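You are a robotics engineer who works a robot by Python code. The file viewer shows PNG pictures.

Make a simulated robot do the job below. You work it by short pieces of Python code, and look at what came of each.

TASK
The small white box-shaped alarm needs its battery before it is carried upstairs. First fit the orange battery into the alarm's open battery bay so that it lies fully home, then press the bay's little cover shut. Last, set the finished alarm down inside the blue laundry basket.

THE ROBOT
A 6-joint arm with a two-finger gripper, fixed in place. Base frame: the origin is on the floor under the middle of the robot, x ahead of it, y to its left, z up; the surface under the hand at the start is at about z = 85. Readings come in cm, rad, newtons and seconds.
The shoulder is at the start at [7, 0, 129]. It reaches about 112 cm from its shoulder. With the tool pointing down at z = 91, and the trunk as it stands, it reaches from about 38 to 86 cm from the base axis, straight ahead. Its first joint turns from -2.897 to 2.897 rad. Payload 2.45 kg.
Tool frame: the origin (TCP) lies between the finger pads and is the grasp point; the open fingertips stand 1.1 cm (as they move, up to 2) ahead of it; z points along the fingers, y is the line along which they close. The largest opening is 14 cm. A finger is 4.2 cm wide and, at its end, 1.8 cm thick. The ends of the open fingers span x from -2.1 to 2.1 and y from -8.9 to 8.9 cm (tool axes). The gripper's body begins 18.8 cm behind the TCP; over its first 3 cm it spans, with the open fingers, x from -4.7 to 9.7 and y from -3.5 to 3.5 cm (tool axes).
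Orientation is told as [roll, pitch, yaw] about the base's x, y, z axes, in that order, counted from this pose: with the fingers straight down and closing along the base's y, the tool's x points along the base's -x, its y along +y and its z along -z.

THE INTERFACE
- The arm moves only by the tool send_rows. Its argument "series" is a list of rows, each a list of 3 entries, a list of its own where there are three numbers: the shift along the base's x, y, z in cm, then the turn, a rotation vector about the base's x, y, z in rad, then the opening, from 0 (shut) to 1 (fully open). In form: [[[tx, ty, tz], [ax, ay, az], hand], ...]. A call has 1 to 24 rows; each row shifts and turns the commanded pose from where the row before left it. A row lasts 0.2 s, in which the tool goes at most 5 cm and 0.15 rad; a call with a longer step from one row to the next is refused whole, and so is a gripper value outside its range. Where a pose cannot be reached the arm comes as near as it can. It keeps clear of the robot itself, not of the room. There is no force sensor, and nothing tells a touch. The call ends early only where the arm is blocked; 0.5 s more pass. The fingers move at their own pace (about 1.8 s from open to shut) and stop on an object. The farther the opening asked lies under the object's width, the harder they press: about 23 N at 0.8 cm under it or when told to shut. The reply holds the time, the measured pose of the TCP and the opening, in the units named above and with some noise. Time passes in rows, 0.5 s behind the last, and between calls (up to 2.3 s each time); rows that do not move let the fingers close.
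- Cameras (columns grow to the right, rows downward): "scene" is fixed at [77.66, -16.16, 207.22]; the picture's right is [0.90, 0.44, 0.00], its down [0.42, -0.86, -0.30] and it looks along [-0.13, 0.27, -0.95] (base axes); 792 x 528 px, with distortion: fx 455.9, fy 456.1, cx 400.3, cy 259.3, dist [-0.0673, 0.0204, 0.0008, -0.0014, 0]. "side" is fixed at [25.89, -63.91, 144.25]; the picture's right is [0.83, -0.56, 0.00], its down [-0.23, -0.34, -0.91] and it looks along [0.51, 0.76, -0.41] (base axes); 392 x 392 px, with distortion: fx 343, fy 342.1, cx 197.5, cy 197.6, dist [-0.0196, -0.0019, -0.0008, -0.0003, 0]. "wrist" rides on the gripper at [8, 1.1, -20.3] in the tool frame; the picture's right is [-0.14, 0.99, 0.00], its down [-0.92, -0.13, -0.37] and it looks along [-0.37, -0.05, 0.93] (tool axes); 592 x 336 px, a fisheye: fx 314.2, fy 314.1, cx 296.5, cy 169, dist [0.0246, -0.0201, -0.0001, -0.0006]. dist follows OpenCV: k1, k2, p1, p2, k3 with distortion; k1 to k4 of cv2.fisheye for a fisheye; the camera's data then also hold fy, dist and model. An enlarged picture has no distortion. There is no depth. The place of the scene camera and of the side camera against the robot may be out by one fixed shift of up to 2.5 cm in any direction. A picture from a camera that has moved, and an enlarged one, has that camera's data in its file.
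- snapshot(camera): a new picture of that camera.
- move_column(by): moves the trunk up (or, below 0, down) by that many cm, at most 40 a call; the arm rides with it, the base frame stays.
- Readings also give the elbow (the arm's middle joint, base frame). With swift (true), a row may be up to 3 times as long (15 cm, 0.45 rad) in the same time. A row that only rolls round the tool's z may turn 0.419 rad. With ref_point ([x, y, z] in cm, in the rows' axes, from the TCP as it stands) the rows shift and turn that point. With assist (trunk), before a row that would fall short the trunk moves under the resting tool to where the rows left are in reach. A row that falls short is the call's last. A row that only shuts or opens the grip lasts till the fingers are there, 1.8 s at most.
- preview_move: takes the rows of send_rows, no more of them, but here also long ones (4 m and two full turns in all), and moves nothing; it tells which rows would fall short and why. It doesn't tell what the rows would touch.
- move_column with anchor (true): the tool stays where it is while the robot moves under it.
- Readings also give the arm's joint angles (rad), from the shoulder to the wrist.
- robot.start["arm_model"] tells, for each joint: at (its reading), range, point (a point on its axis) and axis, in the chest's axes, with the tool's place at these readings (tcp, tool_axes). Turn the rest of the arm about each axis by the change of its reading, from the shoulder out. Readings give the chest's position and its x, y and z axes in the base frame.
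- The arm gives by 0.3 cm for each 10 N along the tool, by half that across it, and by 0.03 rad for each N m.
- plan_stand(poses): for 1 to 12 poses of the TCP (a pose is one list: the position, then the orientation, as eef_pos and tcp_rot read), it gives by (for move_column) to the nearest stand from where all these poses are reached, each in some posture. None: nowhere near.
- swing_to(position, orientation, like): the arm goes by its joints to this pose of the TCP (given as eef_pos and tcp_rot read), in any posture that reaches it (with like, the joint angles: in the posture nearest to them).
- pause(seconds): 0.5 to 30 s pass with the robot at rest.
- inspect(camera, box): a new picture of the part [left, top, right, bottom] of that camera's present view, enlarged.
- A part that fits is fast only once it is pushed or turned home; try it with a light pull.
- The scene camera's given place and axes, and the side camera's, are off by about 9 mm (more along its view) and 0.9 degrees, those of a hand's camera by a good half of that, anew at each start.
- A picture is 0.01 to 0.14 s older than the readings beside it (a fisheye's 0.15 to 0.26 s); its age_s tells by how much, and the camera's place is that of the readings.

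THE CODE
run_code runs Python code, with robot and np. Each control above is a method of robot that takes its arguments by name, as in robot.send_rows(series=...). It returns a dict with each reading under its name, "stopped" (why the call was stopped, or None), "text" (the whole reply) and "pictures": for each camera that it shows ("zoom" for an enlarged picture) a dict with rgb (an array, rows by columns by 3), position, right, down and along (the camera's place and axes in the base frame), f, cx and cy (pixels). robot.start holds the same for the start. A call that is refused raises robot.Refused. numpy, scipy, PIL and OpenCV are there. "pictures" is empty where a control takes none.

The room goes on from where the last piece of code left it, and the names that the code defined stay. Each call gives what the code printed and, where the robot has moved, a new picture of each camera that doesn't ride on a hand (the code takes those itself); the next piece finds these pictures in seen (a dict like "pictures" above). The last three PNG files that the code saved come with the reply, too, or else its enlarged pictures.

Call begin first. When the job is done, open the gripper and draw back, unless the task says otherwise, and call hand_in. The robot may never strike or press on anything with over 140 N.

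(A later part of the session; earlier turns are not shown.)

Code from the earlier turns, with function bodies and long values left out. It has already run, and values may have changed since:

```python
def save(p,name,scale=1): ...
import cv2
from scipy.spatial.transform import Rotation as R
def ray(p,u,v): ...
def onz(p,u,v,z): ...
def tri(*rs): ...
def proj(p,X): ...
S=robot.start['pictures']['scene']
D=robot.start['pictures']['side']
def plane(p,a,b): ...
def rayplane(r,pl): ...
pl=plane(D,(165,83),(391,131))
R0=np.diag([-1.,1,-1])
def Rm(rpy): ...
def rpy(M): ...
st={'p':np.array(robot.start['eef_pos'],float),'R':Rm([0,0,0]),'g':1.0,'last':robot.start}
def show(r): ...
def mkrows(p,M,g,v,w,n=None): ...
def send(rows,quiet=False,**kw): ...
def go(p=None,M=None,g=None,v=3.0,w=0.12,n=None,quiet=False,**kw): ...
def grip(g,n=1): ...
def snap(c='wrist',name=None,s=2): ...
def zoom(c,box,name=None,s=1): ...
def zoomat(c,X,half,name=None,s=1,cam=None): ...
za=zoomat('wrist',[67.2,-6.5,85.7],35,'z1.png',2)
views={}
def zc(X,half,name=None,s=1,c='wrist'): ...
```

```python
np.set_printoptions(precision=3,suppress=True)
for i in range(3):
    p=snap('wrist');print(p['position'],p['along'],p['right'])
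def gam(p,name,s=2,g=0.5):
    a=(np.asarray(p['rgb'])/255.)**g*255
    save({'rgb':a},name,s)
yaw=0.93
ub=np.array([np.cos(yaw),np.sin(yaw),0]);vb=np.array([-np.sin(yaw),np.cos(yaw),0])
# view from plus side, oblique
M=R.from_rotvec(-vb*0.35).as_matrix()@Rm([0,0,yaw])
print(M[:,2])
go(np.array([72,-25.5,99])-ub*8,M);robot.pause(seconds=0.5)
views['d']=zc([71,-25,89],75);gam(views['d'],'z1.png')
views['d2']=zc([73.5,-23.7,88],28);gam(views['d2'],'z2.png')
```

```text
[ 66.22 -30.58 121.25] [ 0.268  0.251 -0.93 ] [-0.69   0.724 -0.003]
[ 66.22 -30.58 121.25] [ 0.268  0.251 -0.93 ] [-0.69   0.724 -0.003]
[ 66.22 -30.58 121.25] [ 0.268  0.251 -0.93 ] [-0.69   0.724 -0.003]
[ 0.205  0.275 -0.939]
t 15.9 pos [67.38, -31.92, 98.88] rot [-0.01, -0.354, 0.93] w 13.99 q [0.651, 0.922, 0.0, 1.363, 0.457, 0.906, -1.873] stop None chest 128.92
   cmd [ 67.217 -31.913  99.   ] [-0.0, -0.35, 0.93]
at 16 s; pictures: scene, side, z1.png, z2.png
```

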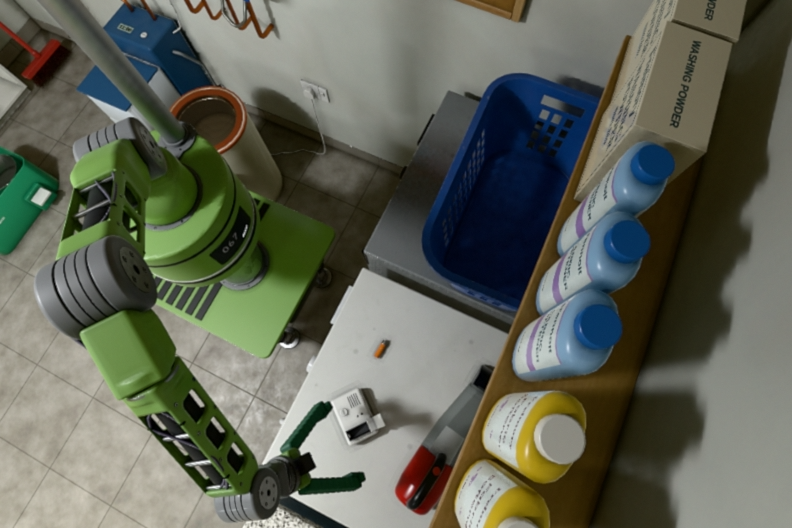

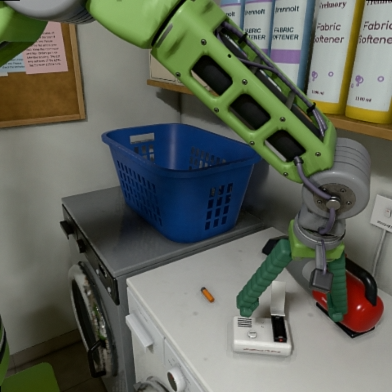

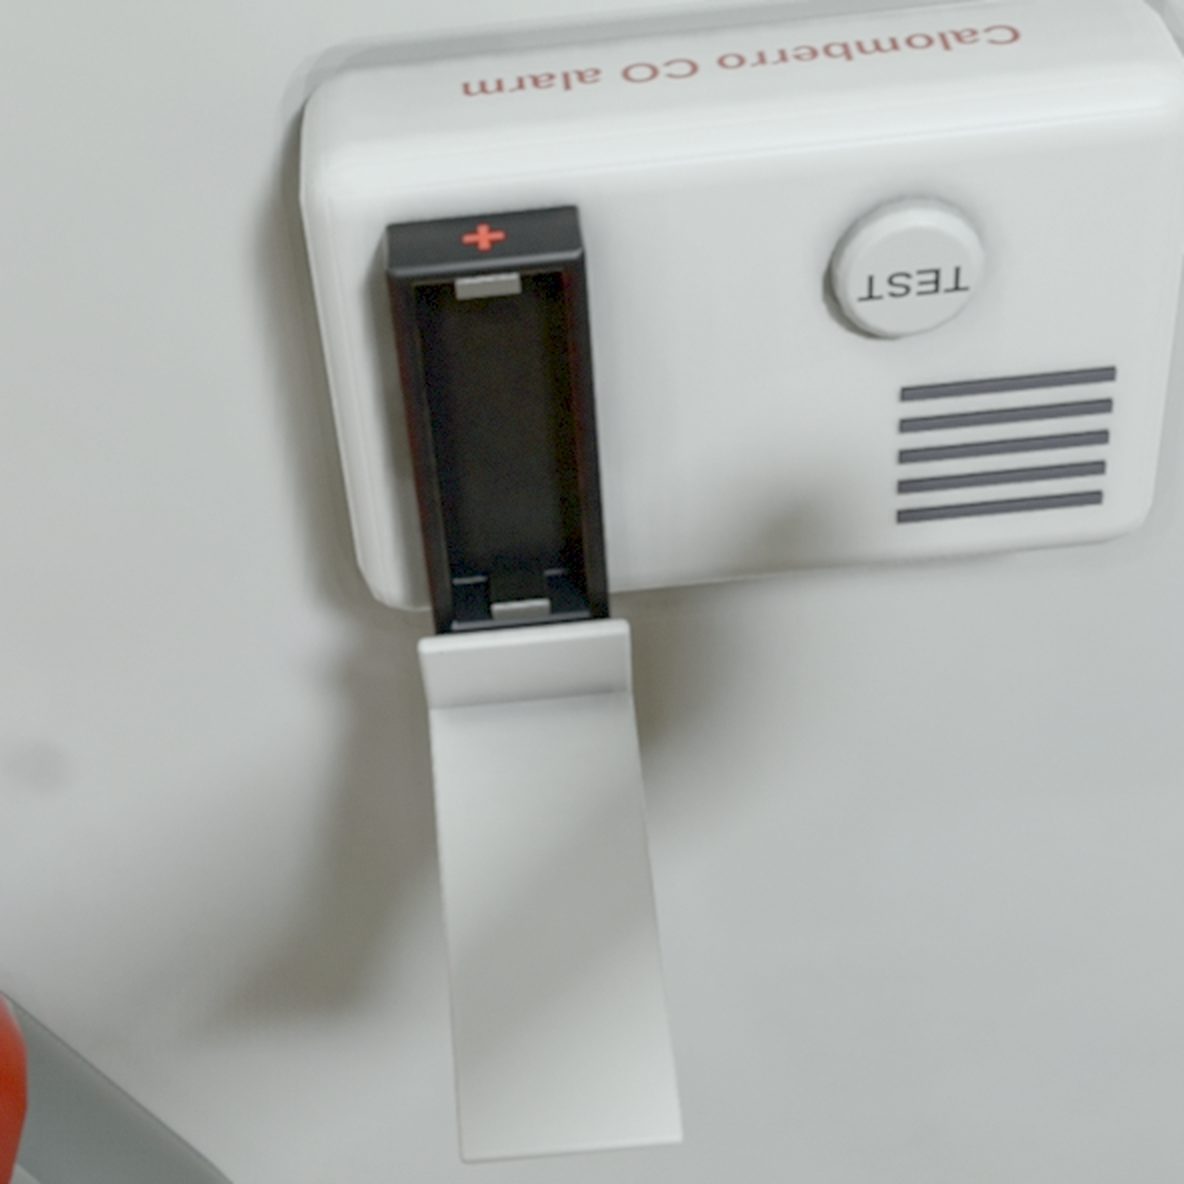

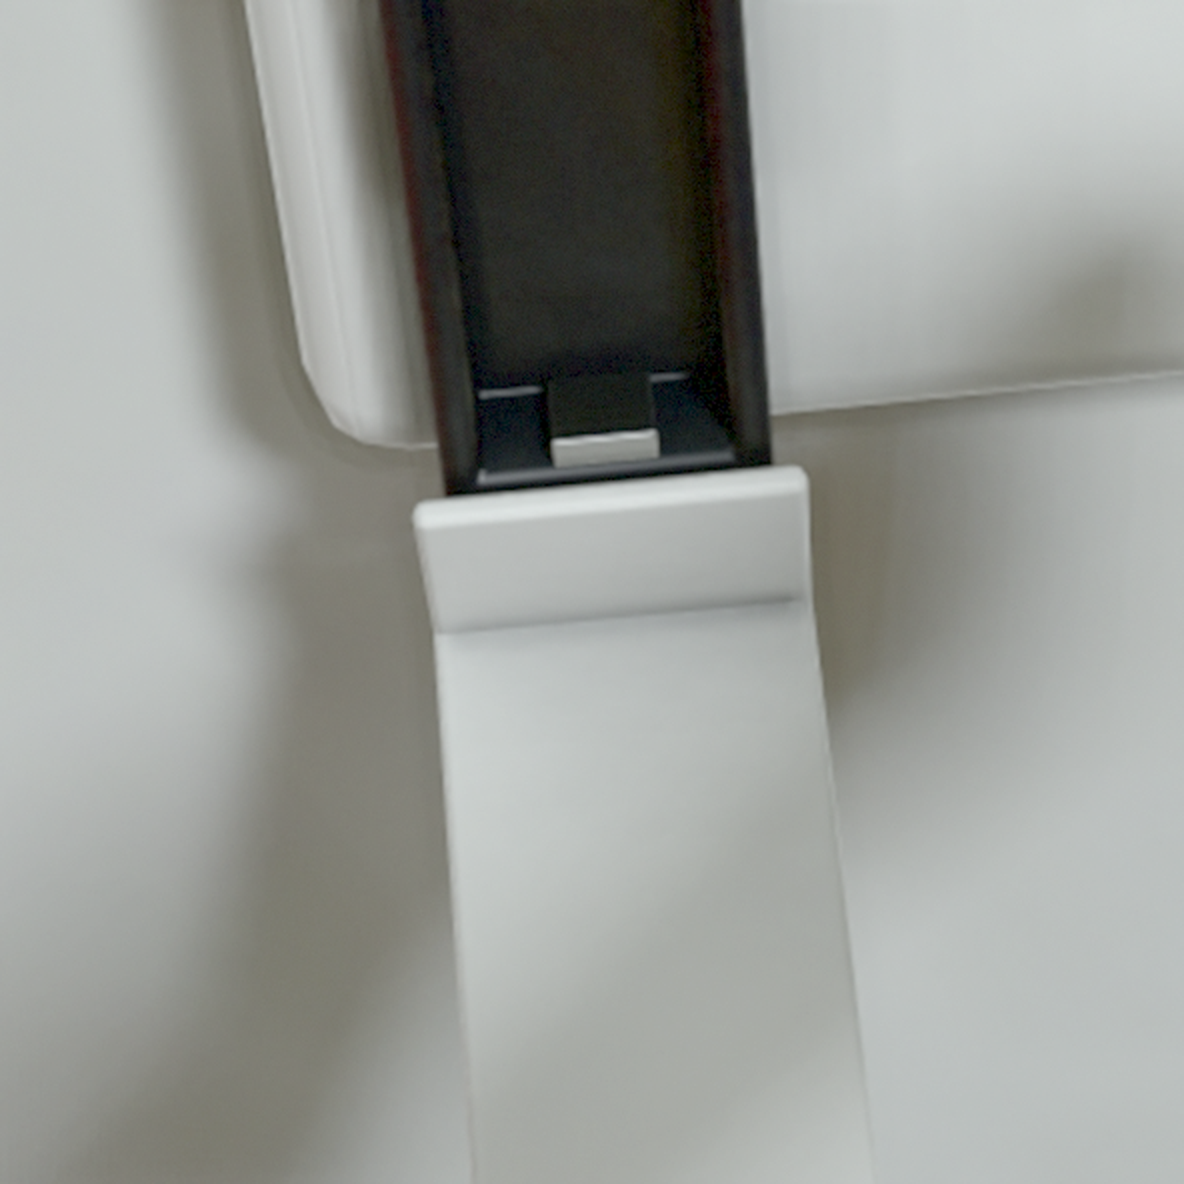

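```python
go(st['p']+[0,0,4],quiet=True)
M=Rm([0,-0.5,yaw-np.pi/2])
go(np.array([72.5,-25,103])+vb*10,M,quiet=True)
go(np.array([72.5,-25,96])+vb*10,M);robot.pause(seconds=0.5)
views['e']=zc([71.5,-24.5,89.5],85);gam(views['e'],'z1.png',g=0.7)
go(st['p']+[0,0,8],quiet=True)
go([72,-25,104],[0,0,0.93],quiet=True)
go([73,-26,102],[0,0,0.93+np.pi/2]);robot.pause(seconds=0.5)
views['f']=zc([71,-24.5,89],75);gam(views['f'],'z2.png',g=0.7)
```

```text
t 20.6 pos [65.0, -21.64, 101.21] rot [-0.018, -0.475, -0.312] w 13.99 q [0.36, 0.571, 0.0, 2.084, 0.363, 0.014, -0.405] stop None chest 129.04
   cmd [ 64.484 -19.022  96.   ] [0.0, -0.5, -0.641]
t 28.8 pos [73.55, -28.66, 107.48] rot [0.145, 0.005, 2.732] w 13.99 q [0.342, 0.923, 0.0, 1.061, -0.157, 1.166, -3.009] stop None chest 129.04
   cmd [ 73. -26. 102.] [-0.0, 0.0, 2.501]
at 29 s; pictures: scene, side, z1.png, z2.png
```

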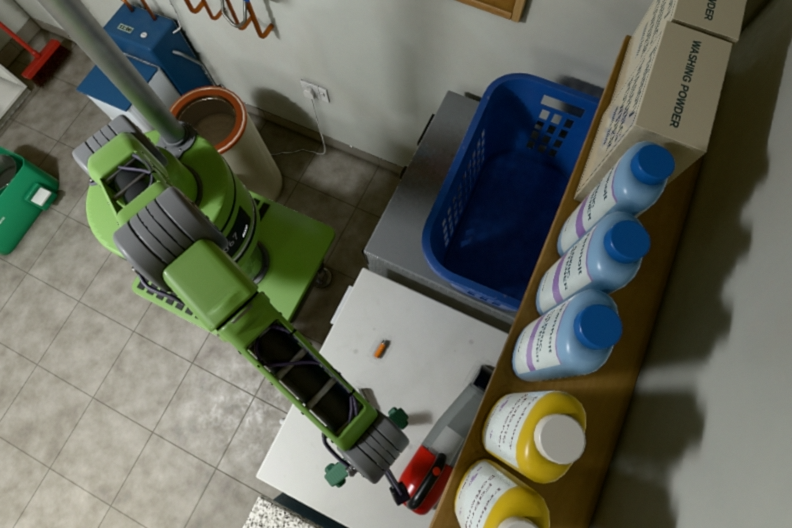

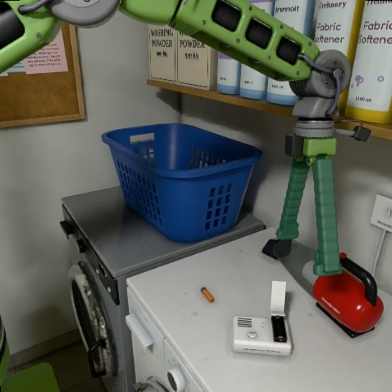

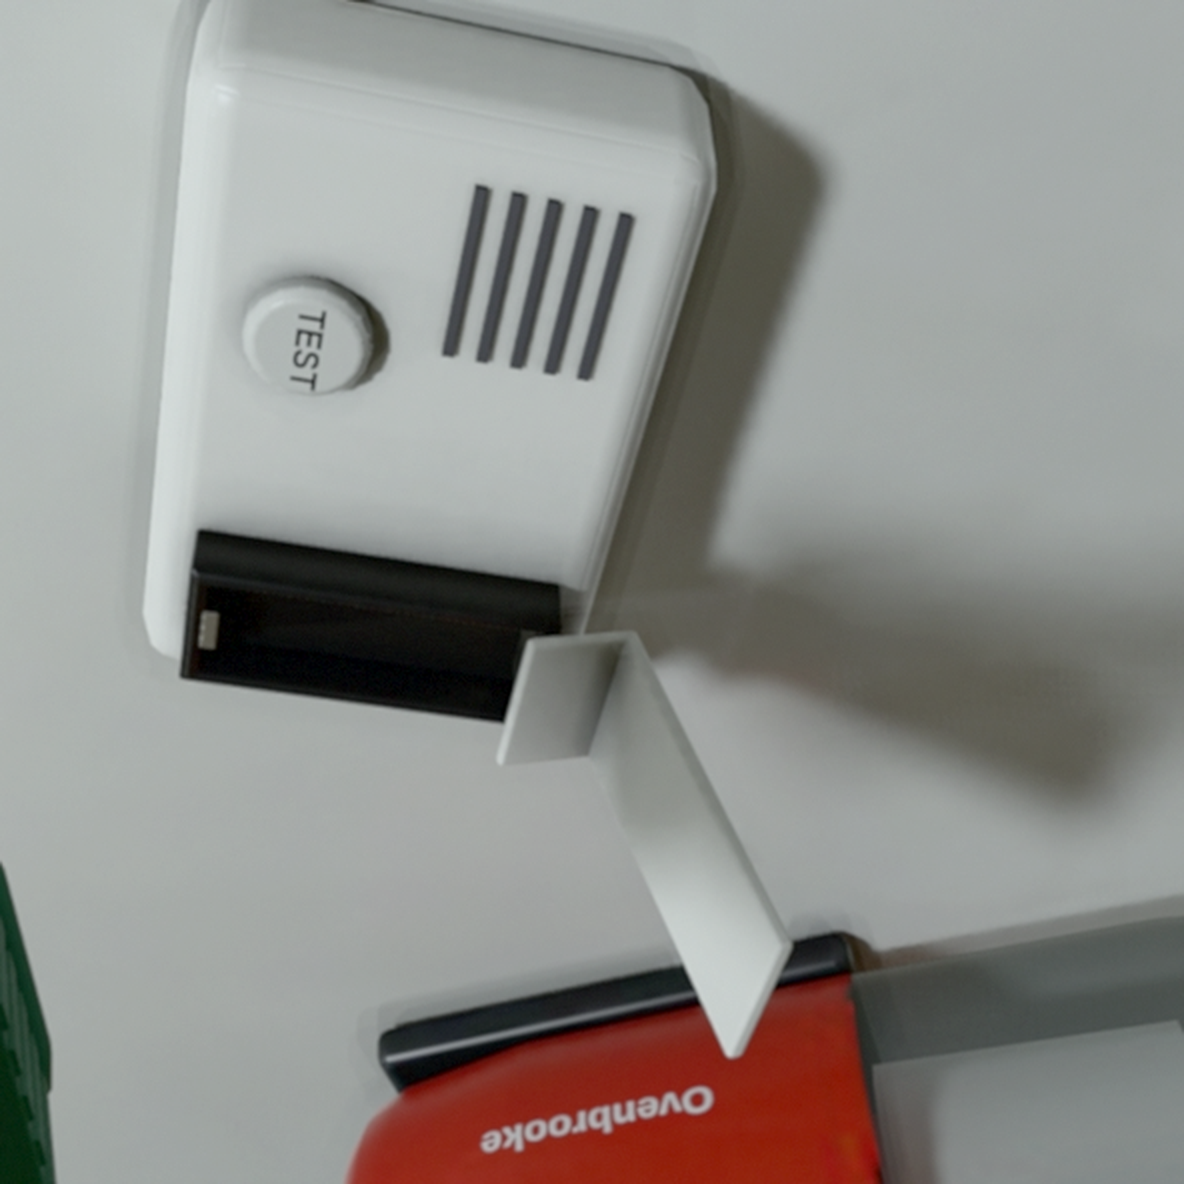

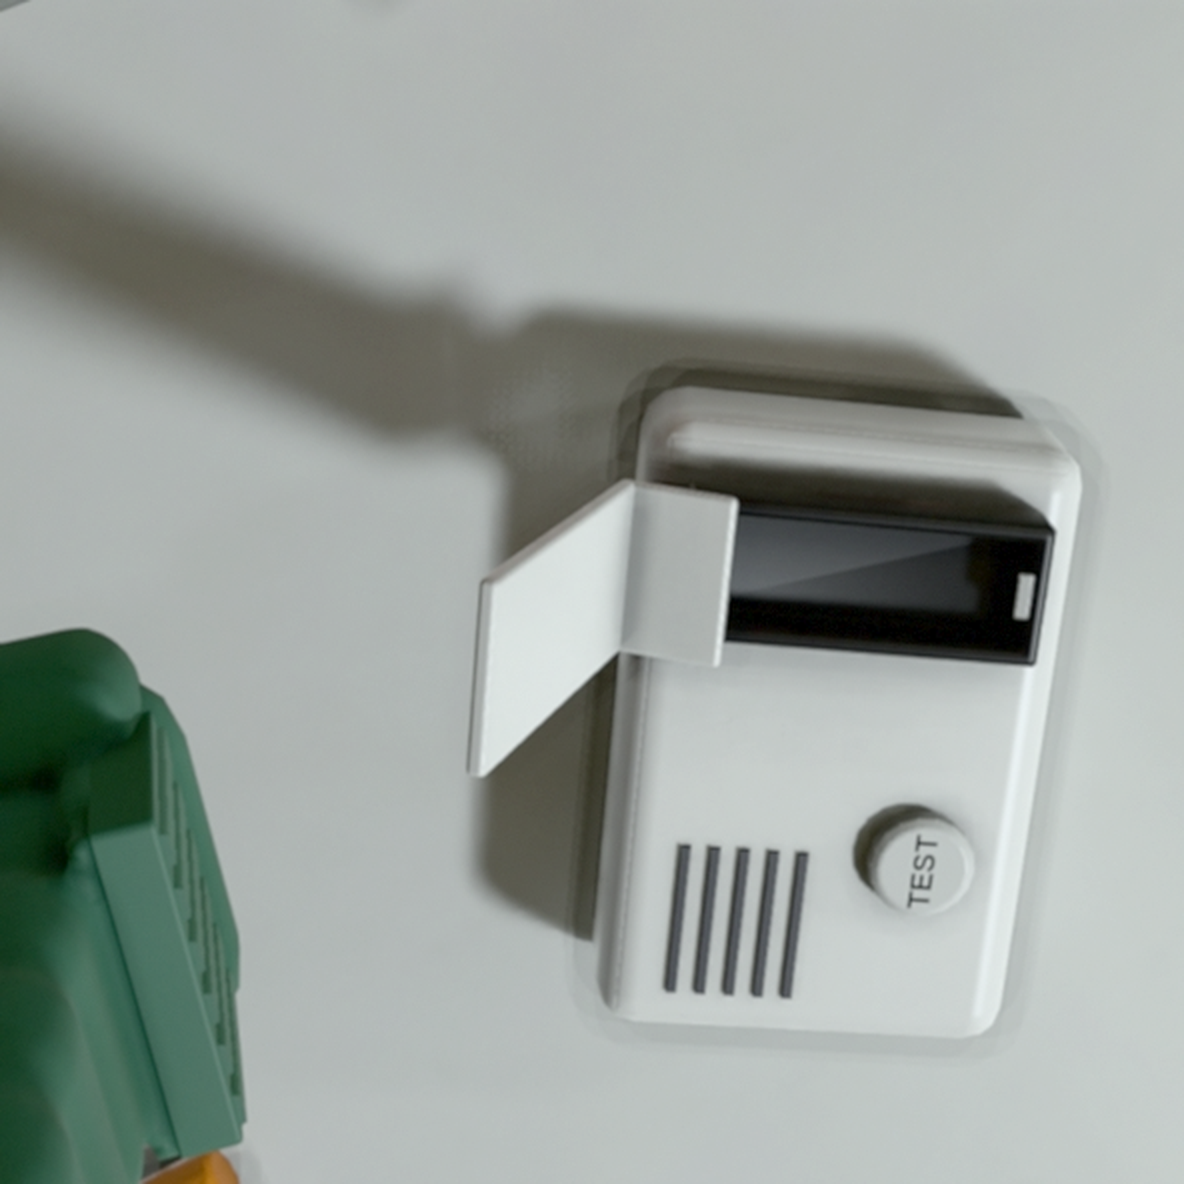

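```python
print(st['last']['text']);print(st['last'].keys())
r=robot.send_rows(series=[[[0,0,0],[0,0,0],1.0]]);print(r['text'])
print(robot.preview_move(series=[[[-3,3,3],[0,0,-1.0],1.0]])['text'])
```

```text
time_s: 28.8
eef_pos: [73.55, -28.66, 107.48]
tcp_rot: [0.145, 0.005, 2.732]
width: 13.99
joint angles: [0.342, 0.923, 0.0, 1.061, -0.157, 1.166, -3.009]
elbow: [40.7, -11.83, 150.78]
out of reach, approached as far as the arm can: row 14 (row 14: joint 6 at its end (1 is at the shoulder); short by 0.1 cm and 0.07 rad)
joints allow a turn about the tool's z of: [5.934, 0.0]
trunk travel left (down, up): [-10.0, 13.0]
chest position: [3.91, -0.02, 129.04]
chest axes: [[1.0, 0.0, -0.0001], [0.0, 1.0, 0.0002], [0.0001, -0.0002, 1.0]]
dict_keys(['stopped', 'text', 'time_s', 'eef_pos', 'tcp_rot', 'width', 'joint angles', 'elbow', 'out of reach, approached as far as the arm can', "joints allow a turn about the tool's z of", 'trunk travel left (down, up)', 'chest position', 'chest axes', 'pictures'])
time_s: 29.6
eef_pos: [73.53, -28.64, 107.49]
tcp_rot: [0.145, 0.007, 2.73]
width: 13.99
joint angles: [0.342, 0.925, 0.0, 1.061, -0.157, 1.166, -3.009]
elbow: [40.52, -11.88, 150.83]
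joints allow a turn about the tool's z of: [5.934, 0.0]
trunk travel left (down, up): [-10.0, 13.0]
chest position: [3.89, 0.01, 129.04]
chest axes: [[1.0, 0.0, 0.0], [0.0, 1.0, 0.0], [0.0, 0.0, 1.0]]
every row is in reach
at 30 s; pictures: scene, side
```

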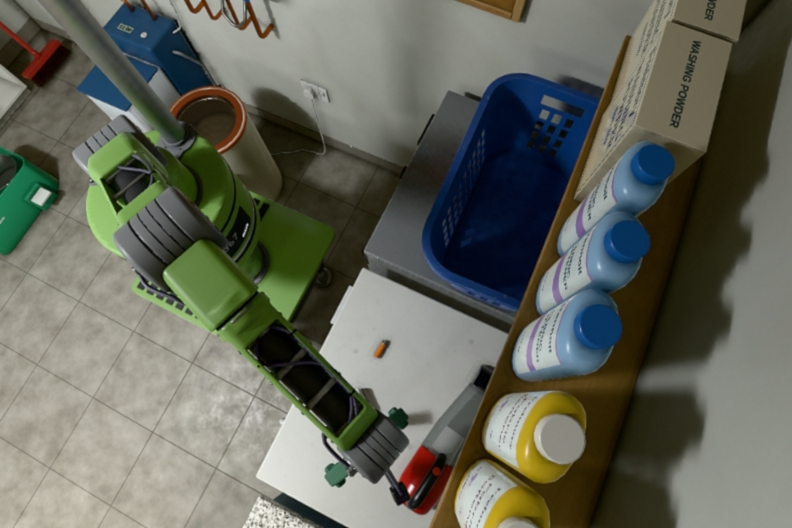

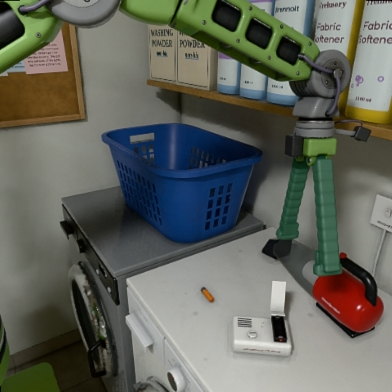

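```python
def resync(r=None):
    r=r or st['last'];st['p']=np.array(r['eef_pos'],float);st['R']=Rm(r['tcp_rot'])
resync(r)
def send(rows,quiet=False,**kw):
    for i in range(0,len(rows),24):
        ch=rows[i:i+24]
        pv=robot.preview_move(series=ch)['text']
        if 'every row is in reach' not in pv: raise RuntimeError('PREVIEW '+pv)
        r=robot.send_rows(series=ch,**kw);st['last']=r
        for t,a,g in ch:
            st['p']=st['p']+np.array(t);st['R']=R.from_rotvec(a).as_matrix()@st['R'];st['g']=g
        if r['stopped'] or any('out of reach' in k for k in r):
            resync(r);raise RuntimeError('SHORT/STOPPED '+r['text'])
    e=np.linalg.norm(np.array(r['eef_pos'])-st['p'])
    if not quiet or e>0.6: show(r); print('   cmd',st['p'],np.round(rpy(st['R']),3).tolist())
    return r
def settle(s=0.5):
    r=robot.pause(seconds=s);st['last']=r;return r
go([70,-25,108],[0,0,1.7]);r=settle();show(r)
views['g']=zc([70.5,-24.5,89],60);gam(views['g'],'z1.png',g=0.7)
def bars(p,dbg=False):
    a=np.asarray(p['rgb']).astype(np.uint8);g=cv2.cvtColor(a,cv2.COLOR_RGB2GRAY)
    c=proj(p,[66.9,-20.7,87.6])[0].astype(int);
    m=(g<np.median(g[max(0,c[1]-60):c[1]+60,max(0,c[0]-60):c[0]+60])*0.62).astype(np.uint8)
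    n,l,s,ce=cv2.connectedComponentsWithStats(m)
    out=[]
    for i in range(1,n):
        if 200<s[i,4]<2500:
            pts=np.argwhere(l==i)[:,::-1].astype(float);ev,V=np.linalg.eigh(np.cov(pts.T))
            if 7<np.sqrt(ev[1]/ev[0])<22:
                h=np.sqrt(3*ev[1])*V[:,1]
                e=[ce[i]+h,ce[i]-h];P=[onz(p,*x,87.6) for x in e]
                if P[0]@vb<P[1]@vb: e=e[::-1]
                X=onz(p,*ce[i],87.6)
                if np.linalg.norm(X-[66.9,-20.7,87.6])<4: out.append((X@ub,e))
    out.sort(key=lambda t:t[0])
    return [o[1] for o in out]
for k in 'abcdefg':
    b=bars(views[k]);print(k,len(b),[onz(views[k],*x,87.6) for x in (b[0]+b[-1])] if b else None)
```

```text
t 31.9 pos [69.94, -24.96, 107.95] rot [-0.005, -0.005, 1.697] w 13.99 q [0.38, 0.789, 0.0, 1.299, 0.009, 1.052, -2.082] stop None chest 129.04
   cmd [ 70. -25. 108.] [0.0, 0.0, 1.7]
t 32.4 pos [69.99, -24.94, 107.94] rot [-0.003, -0.004, 1.7] w 13.99 q [0.379, 0.791, 0.0, 1.297, 0.005, 1.054, -2.082] stop None chest 129.04
a 0 None
b 2 [array([ 64.93 , -21.124,  87.6  ]), array([ 67.121, -22.846,  87.6  ]), array([ 65.215, -20.642,  87.6  ]), array([ 67.474, -22.437,  87.6  ])]
c 5 [array([ 63.518, -21.779,  87.6  ]), array([ 65.851, -23.666,  87.6  ]), array([ 64.907, -20.042,  87.6  ]), array([ 67.244, -21.937,  87.6  ])]
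d 5 [array([ 63.597, -21.618,  87.6  ]), array([ 65.988, -23.55 ,  87.6  ]), array([ 65.002, -19.868,  87.6  ]), array([ 67.395, -21.805,  87.6  ])]
e 5 [array([ 64.392, -22.913,  87.6  ]), array([ 66.754, -24.801,  87.6  ]), array([ 65.8  , -21.154,  87.6  ]), array([ 68.168, -23.05 ,  87.6  ])]
f 4 [array([ 62.636, -22.073,  87.6  ]), array([ 64.976, -23.956,  87.6  ]), array([ 63.697, -20.784,  87.6  ]), array([ 66.015, -22.659,  87.6  ])]
g 5 [array([ 62.844, -21.834,  87.6  ]), array([ 65.116, -23.69 ,  87.6  ]), array([ 64.09 , -20.004,  87.6  ]), array([ 66.429, -21.895,  87.6  ])]
at 32 s; pictures: scene, side, z1.png
```

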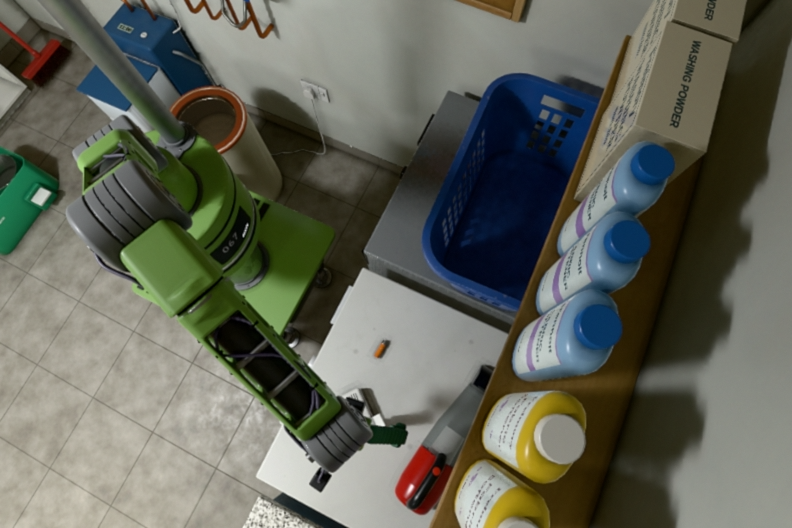

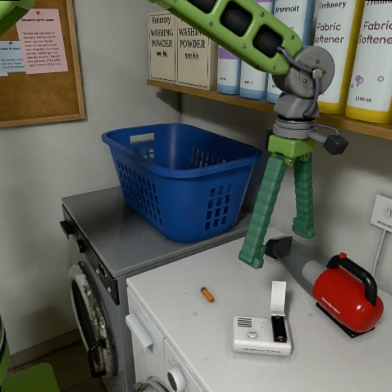

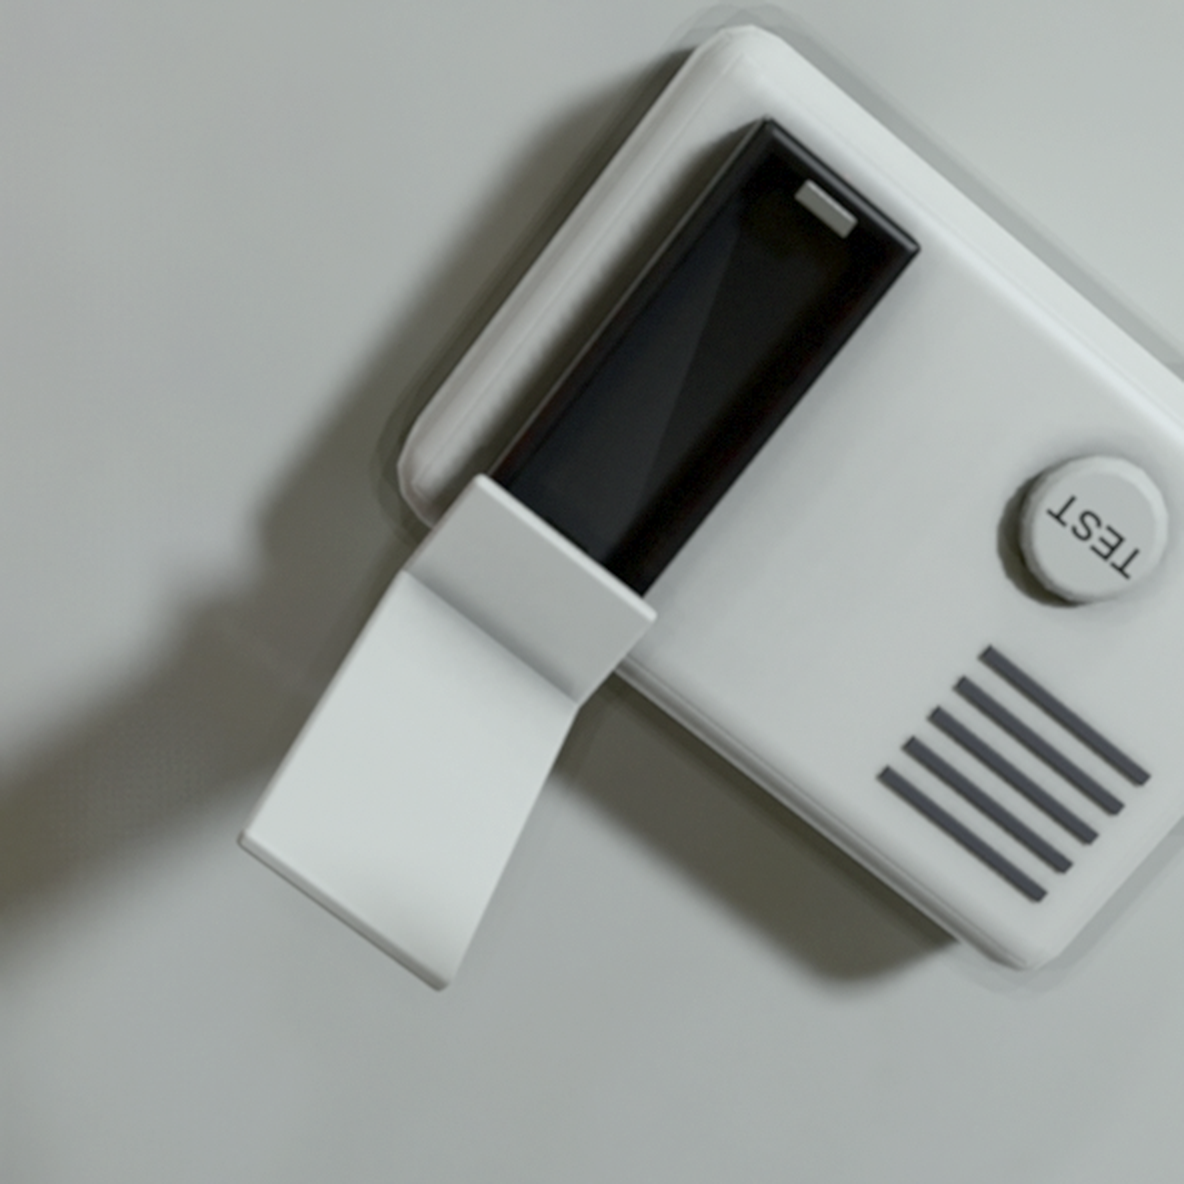

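```python
from scipy.optimize import least_squares
obs={
'a':dict(G1a=(139,452),G1b=(349,574),G5a=(55,607),G5b=(264,725),FT=(638,787),FO=(840,905),LT=(876,588),LO=(1127,747),PT=(420,1146),PC=(514,1168),BT=(712,660),BO=(908,783)),
'b':dict(G1a=(853,186),G1b=(724,402),G5a=(695,85),G5b=(568,308),FT=(541,727),FO=(423,921),LT=(854,1082),PT=(121,487),PO=(29,658),PC=(100,588),BT=(660,786),BO=(542,972)),
'c':dict(G1a=(1119,564),G1b=(877,594),G5a=(1113,382),G5b=(864,415),FT=(549,665),FO=(308,695),LT=(611,1165),PT=(471,158),PO=(258,189),PC=(369,208),BT=(565,790),BO=(329,820)),
'd':dict(G1a=(1102,497),G1b=(897,517),G5a=(1115,373),G5b=(901,395),FT=(626,625),FO=(420,645),LT=(682,1139),LO=(462,1160),PT=(581,253),PO=(390,273),PC=(488,286),BT=(630,692),BO=(431,710)),
'e':dict(G1a=(627,214),G1b=(584,379),G5a=(483,187),G5b=(449,355),FT=(529,640),FO=(500,764),LT=(789,946),LO=(733,1055),PT=(195,572),PO=(182,677),PC=(209,630),BT=(625,640),BO=(589,755)),
'f':dict(G1a=(669,992),G1b=(684,845),G5a=(786,997),G5b=(802,852),FT=(718,665),FO=(736,499),LT=(476,774),LO=(486,582),PT=(1033,662),PO=(1053,532),PC=(1024,597),BT=(621,651),BO=(635,484)),
'g':dict(G1a=(1042,897),G1b=(882,772),G5a=(1146,781),G5b=(985,652),FT=(655,615),FO=(481,477),LT=(444,987),LO=(242,840),PT=(917,247),PO=(769,122),PC=(826,209),BT=(579,705),BO=(405,571))}
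h=lambda uv:((uv[0]+.5)/2-.5,(uv[1]+.5)/2-.5)
def corr(p,c,e=None):
    q=dict(p);C=np.stack([p['right'],p['down'],p['along']],1)
    U,_,Vt=np.linalg.svd(C);C=U@Vt
    pos=np.array(p['position'])+C@c[:3];C=C@R.from_rotvec(c[3:6]).as_matrix()
    if e is not None:
        piv=pos+C[:,2]*22
        E=R.from_rotvec(e[3:]).as_matrix();pos=piv+E@(pos-piv)+e[:3];C=E@C
    q['position']=pos;q['right'],q['down'],q['along']=C.T;return q
names=sorted({n for o in obs.values() for n in o});ks=list(obs)
X0=np.array([tri(*[ray(views[k],*h(obs[k][n])) for k in ks if n in obs[k]])[0] for n in names])
def res(x):
    c=x[:6];E=x[6:6+6*len(ks)].reshape(-1,6);X=x[6+6*len(ks):].reshape(-1,3);out=[c[:3]/0.5,c[3:]/0.01,(E[:,:3]/0.04).ravel(),(E[:,3:]/0.002).ravel()]
    for i,k in enumerate(ks):
        q=corr(views[k],c,E[i]);ns=list(obs[k])
        out.append(((proj(q,X[[names.index(n) for n in ns]])-np.array([h(obs[k][n]) for n in ns]))/0.8).ravel())
    return np.concatenate(out)
sol=least_squares(res,np.r_[np.zeros(6+6*len(ks)),X0.ravel()],loss='soft_l1')
cal=sol.x[:6];EE=sol.x[6:6+6*len(ks)].reshape(-1,6);PX=dict(zip(names,sol.x[6+6*len(ks):].reshape(-1,3)))
cov=np.linalg.inv(sol.jac.T@sol.jac);sd=np.sqrt(np.diag(cov))
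print('cal',cal,'sd',sd[:6],'pt sd',sd[-3:]);print(EE);print('rms',np.sqrt(np.mean(sol.fun**2)))
for n in names: print(n,PX[n])
```

```text
cal [-0.149 -0.4   -0.966  0.002 -0.003 -0.008] sd [0.088 0.1   0.298 0.002 0.003 0.005] pt sd [0.049 0.055 0.136]
[[-0.051 -0.071  0.024  0.    -0.     0.   ]
 [ 0.008  0.028  0.006  0.    -0.001  0.   ]
 [-0.011 -0.01  -0.02  -0.001  0.     0.002]
 [ 0.008  0.03   0.064  0.004 -0.    -0.002]
 [-0.019  0.031 -0.032  0.     0.001 -0.   ]
 [ 0.012 -0.016  0.002 -0.001  0.001  0.   ]
 [ 0.054 -0.013 -0.021 -0.    -0.001 -0.001]]
rms 0.6706695246416277
BO [ 73.449 -25.963  89.649]
BT [ 71.135 -24.127  89.698]
FO [ 72.396 -27.289  90.107]
FT [ 70.089 -25.458  90.106]
G1a [ 64.472 -20.915  88.246]
G1b [ 66.834 -22.774  88.209]
G5a [ 63.078 -22.658  88.248]
G5b [ 65.448 -24.522  88.218]
LO [ 74.904 -24.152  96.162]
LT [ 72.594 -22.314  96.143]
PC [ 67.863 -30.599  89.323]
PO [ 68.611 -31.663  89.321]
PT [ 66.674 -30.112  89.304]
at 32 s; pictures: none, as the robot has not moved
```

```python
yaw=0.9006
ub=np.array([np.cos(yaw),np.sin(yaw),0]);vb=np.array([-np.sin(yaw),np.cos(yaw),0])
O=(PX['PT']+PX['PO'])/2;ZR=O[2];O=np.array([O[0],O[1],0])
def B(X): X=np.array(X);return np.array([(X-O)@ub,(X-O)@vb,X[2]])
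def W(u,v,z): return O+u*ub+v*vb+np.array([0,0,z])
for n in names: print(n,B(PX[n]))
V={k:corr(views[k],cal,EE[i]) for i,k in enumerate(ks)};V['d2']=corr(views['d2'],cal,EE[3])
def onv(p,uv,v): return B(rayplane(ray(p,*h(uv)),(W(0,v,0),vb)))
def onu(p,uv,u): return B(rayplane(ray(p,*h(uv)),(W(u,0,0),ub)))
def onzz(p,uv,z): return B(onz(p,*h(uv),z))
print('e rear bottom',onv(V['e'],(559,585),1.27),'front bottom',onv(V['e'],(201,531),1.27),'rear top', onv(V['e'],(560,634),1.27))
for nm,uv in dict(rimL=(480,478),rimR=(735,460),mcL=(552,438),mcR=(657,431),mcL2=(555,467),mcR2=(659,457),wallL=(445,490),wallR=(772,462)).items(): print(nm,onzz(V['d2'],uv,ZR))
ur=onzz(V['d2'],(600,469),ZR)[0]
print('floor line',onu(V['d2'],(482,395),ur),onu(V['d2'],(690,376),ur))
for nm,uv in dict(a=(334,200),b=(403,193),c=(335,224),d=(405,217)).items(): print('pc c',nm,onzz(V['c'],uv,ZR))
for nm,uv in dict(a=(455,279),b=(520,273),c=(457,299),d=(522,293),inL=(414,285),inR=(562,272)).items(): print('pc d',nm,onzz(V['d'],uv,ZR))
print('plus bottom',onu(V['d'],(387,226),0),onu(V['d'],(577,206),0))
zq=corr(za,cal)
for nm,uv in dict(nub=(489,598),pl=(445,612),pr=(535,610),ml=(457,927),mr=(543,922)).items(): print(nm,onz(zq,*h(uv),86.3))
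def crop(p,X,half,name,g=0.45,s=6):
    u,v=proj(p,X)[0].astype(int);a=np.asarray(p['rgb'])[max(0,v-half):v+half,max(0,u-half):u+half]
    gam({'rgb':a},name,s,g)
crop(V['e'],W(3,0,89),130,'z1.png',0.4,4)
crop(V['f'],W(2.5,0,89),130,'z2.png',0.4,4)
crop(V['c'],W(2.8,0,89),160,'z3.png',0.35,3.5)
```

```text
BO [ 7.466 -1.491 89.649]
BT [ 7.467  1.462 89.698]
FO [ 5.772 -1.49  90.107]
FT [ 5.775  1.455 90.106]
G1a [ 5.846  8.679 88.246]
G1b [ 5.856  5.674 88.209]
G5a [ 3.614  8.689 88.248]
G5b [ 3.625  5.674 88.218]
LO [ 9.789 -1.507 96.162]
LT [ 9.795  1.445 96.143]
PC [ 0.363  0.007 89.323]
PO [-0.006 -1.241 89.321]
PT [ 0.006  1.241 89.304]
e rear bottom [ 6.355  1.27  88.24 ] front bottom [ 0.031  1.27  88.245] rear top [ 6.344  1.27  89.542]
rimL [ 6.168 -1.019 89.312]
rimR [ 6.245  0.991 89.312]
mcL [ 5.829 -0.419 89.312]
mcR [ 5.865  0.403 89.312]
mcL2 [ 6.131 -0.422 89.312]
mcR2 [ 6.135  0.399 89.312]
wallL [ 6.256 -1.305 89.312]
wallR [ 6.304  1.28  89.312]
floor line [ 6.199 -0.965 88.265] [ 6.199  0.715 88.289]
pc c a [ 0.222 -0.386 89.312]
pc c b [ 0.251  0.418 89.312]
pc c c [ 0.487 -0.413 89.312]
pc c d [ 0.517  0.405 89.312]
pc d a [ 0.209 -0.415 89.312]
pc d b [ 0.222  0.434 89.312]
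pc d c [ 0.518 -0.419 89.312]
pc d d [ 0.531  0.436 89.312]
pc d inL [ 0.234 -0.955 89.312]
pc d inR [ 0.274  0.979 89.312]
plus bottom [-0.    -1.262 88.178] [-0.     1.28  88.184]
nub [65.52  -5.384 86.3  ]
pl [64.851 -5.499 86.3  ]
pr [66.165 -5.649 86.3  ]
ml [ 64.339 -10.262  86.3  ]
mr [ 65.653 -10.361  86.3  ]
at 32 s; pictures: z1.png, z2.png, z3.png
```

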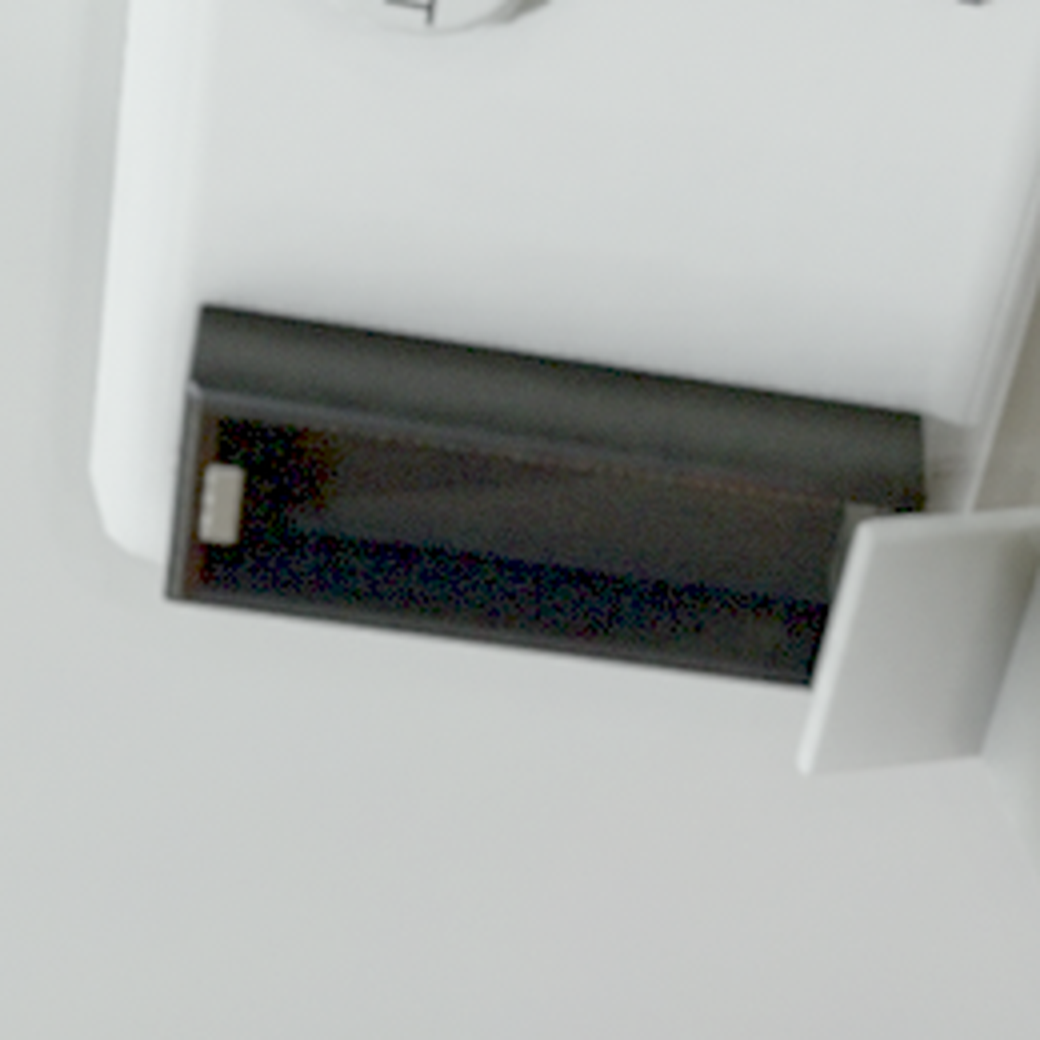

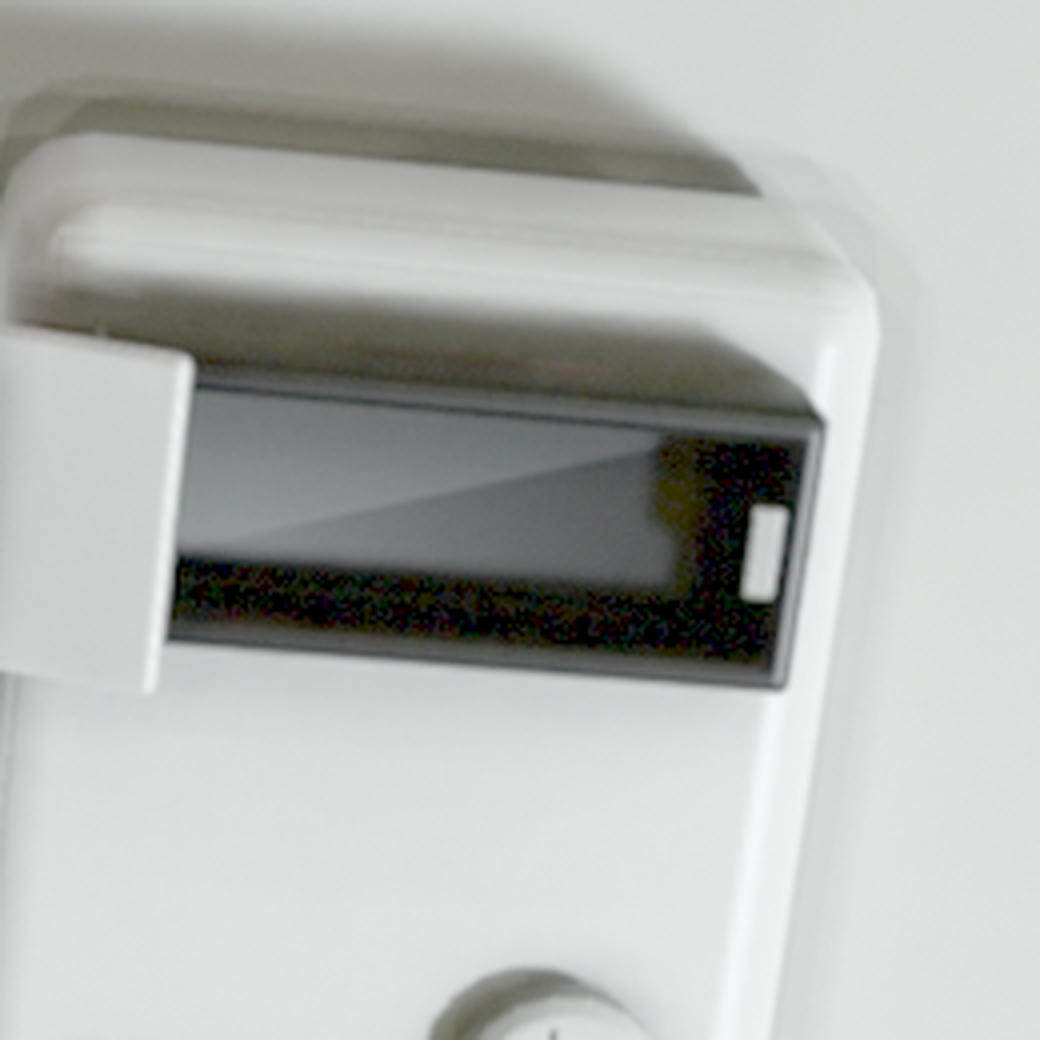

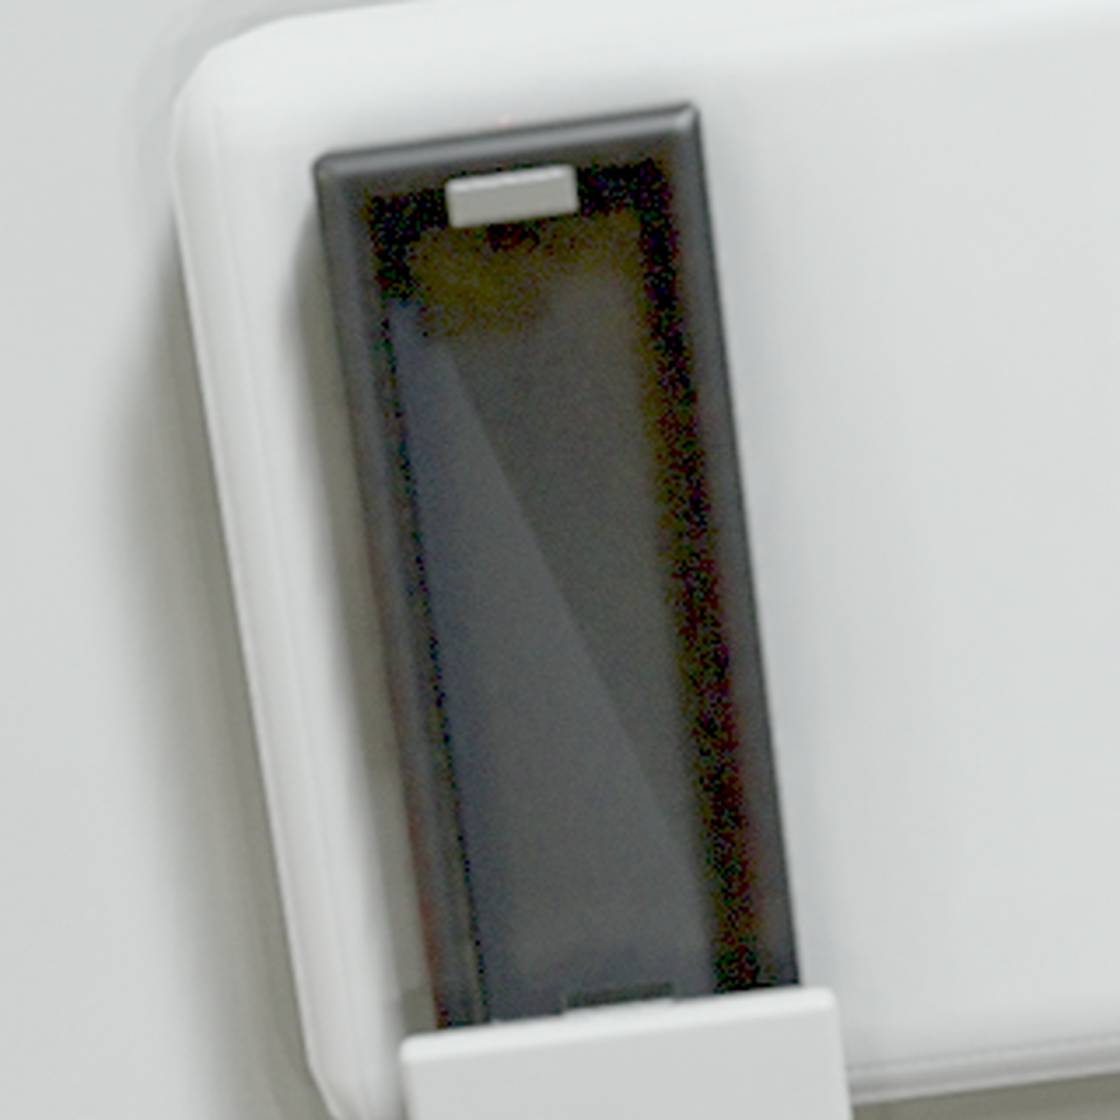

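```python
go([66,-14,104],[0,0,0.3],quiet=True)
go([65,-8,98],[0,0,-1.0],quiet=True)
go([65,-12,94],[0,0,-1.675],g=0.5,quiet=True);settle()
views['b1']=zc([65.2,-7.9,85.7],45,'z1.png',2)
go([65,-8,92],g=0.5,quiet=True);grip(0.1);settle(1.0)
views['f1']=zc(st['p']+[0,0,-2],55);gam(views['f1'],'z2.png',g=0.6)
views['fs1']=zc(st['p']+[1.5,1.5,-2],33,c='side');gam(views['fs1'],'z3.png',s=3,g=0.7)
show(st['last'])
```

```text
t 41.8 pos [65.1, -7.94, 92.06] rot [-0.005, -0.001, -1.676] w 1.38 q [0.134, 0.848, 0.0, 1.696, -0.003, 0.6, 1.543] stop None chest 129.04
   cmd [65. -8. 92.] [0.0, 0.0, -1.675]
t 42.8 pos [65.1, -7.94, 92.06] rot [-0.005, -0.001, -1.676] w 1.38 q [0.134, 0.848, 0.0, 1.696, -0.003, 0.6, 1.543] stop None chest 129.04
at 43 s; pictures: scene, side, z1.png, z2.png, z3.png
```

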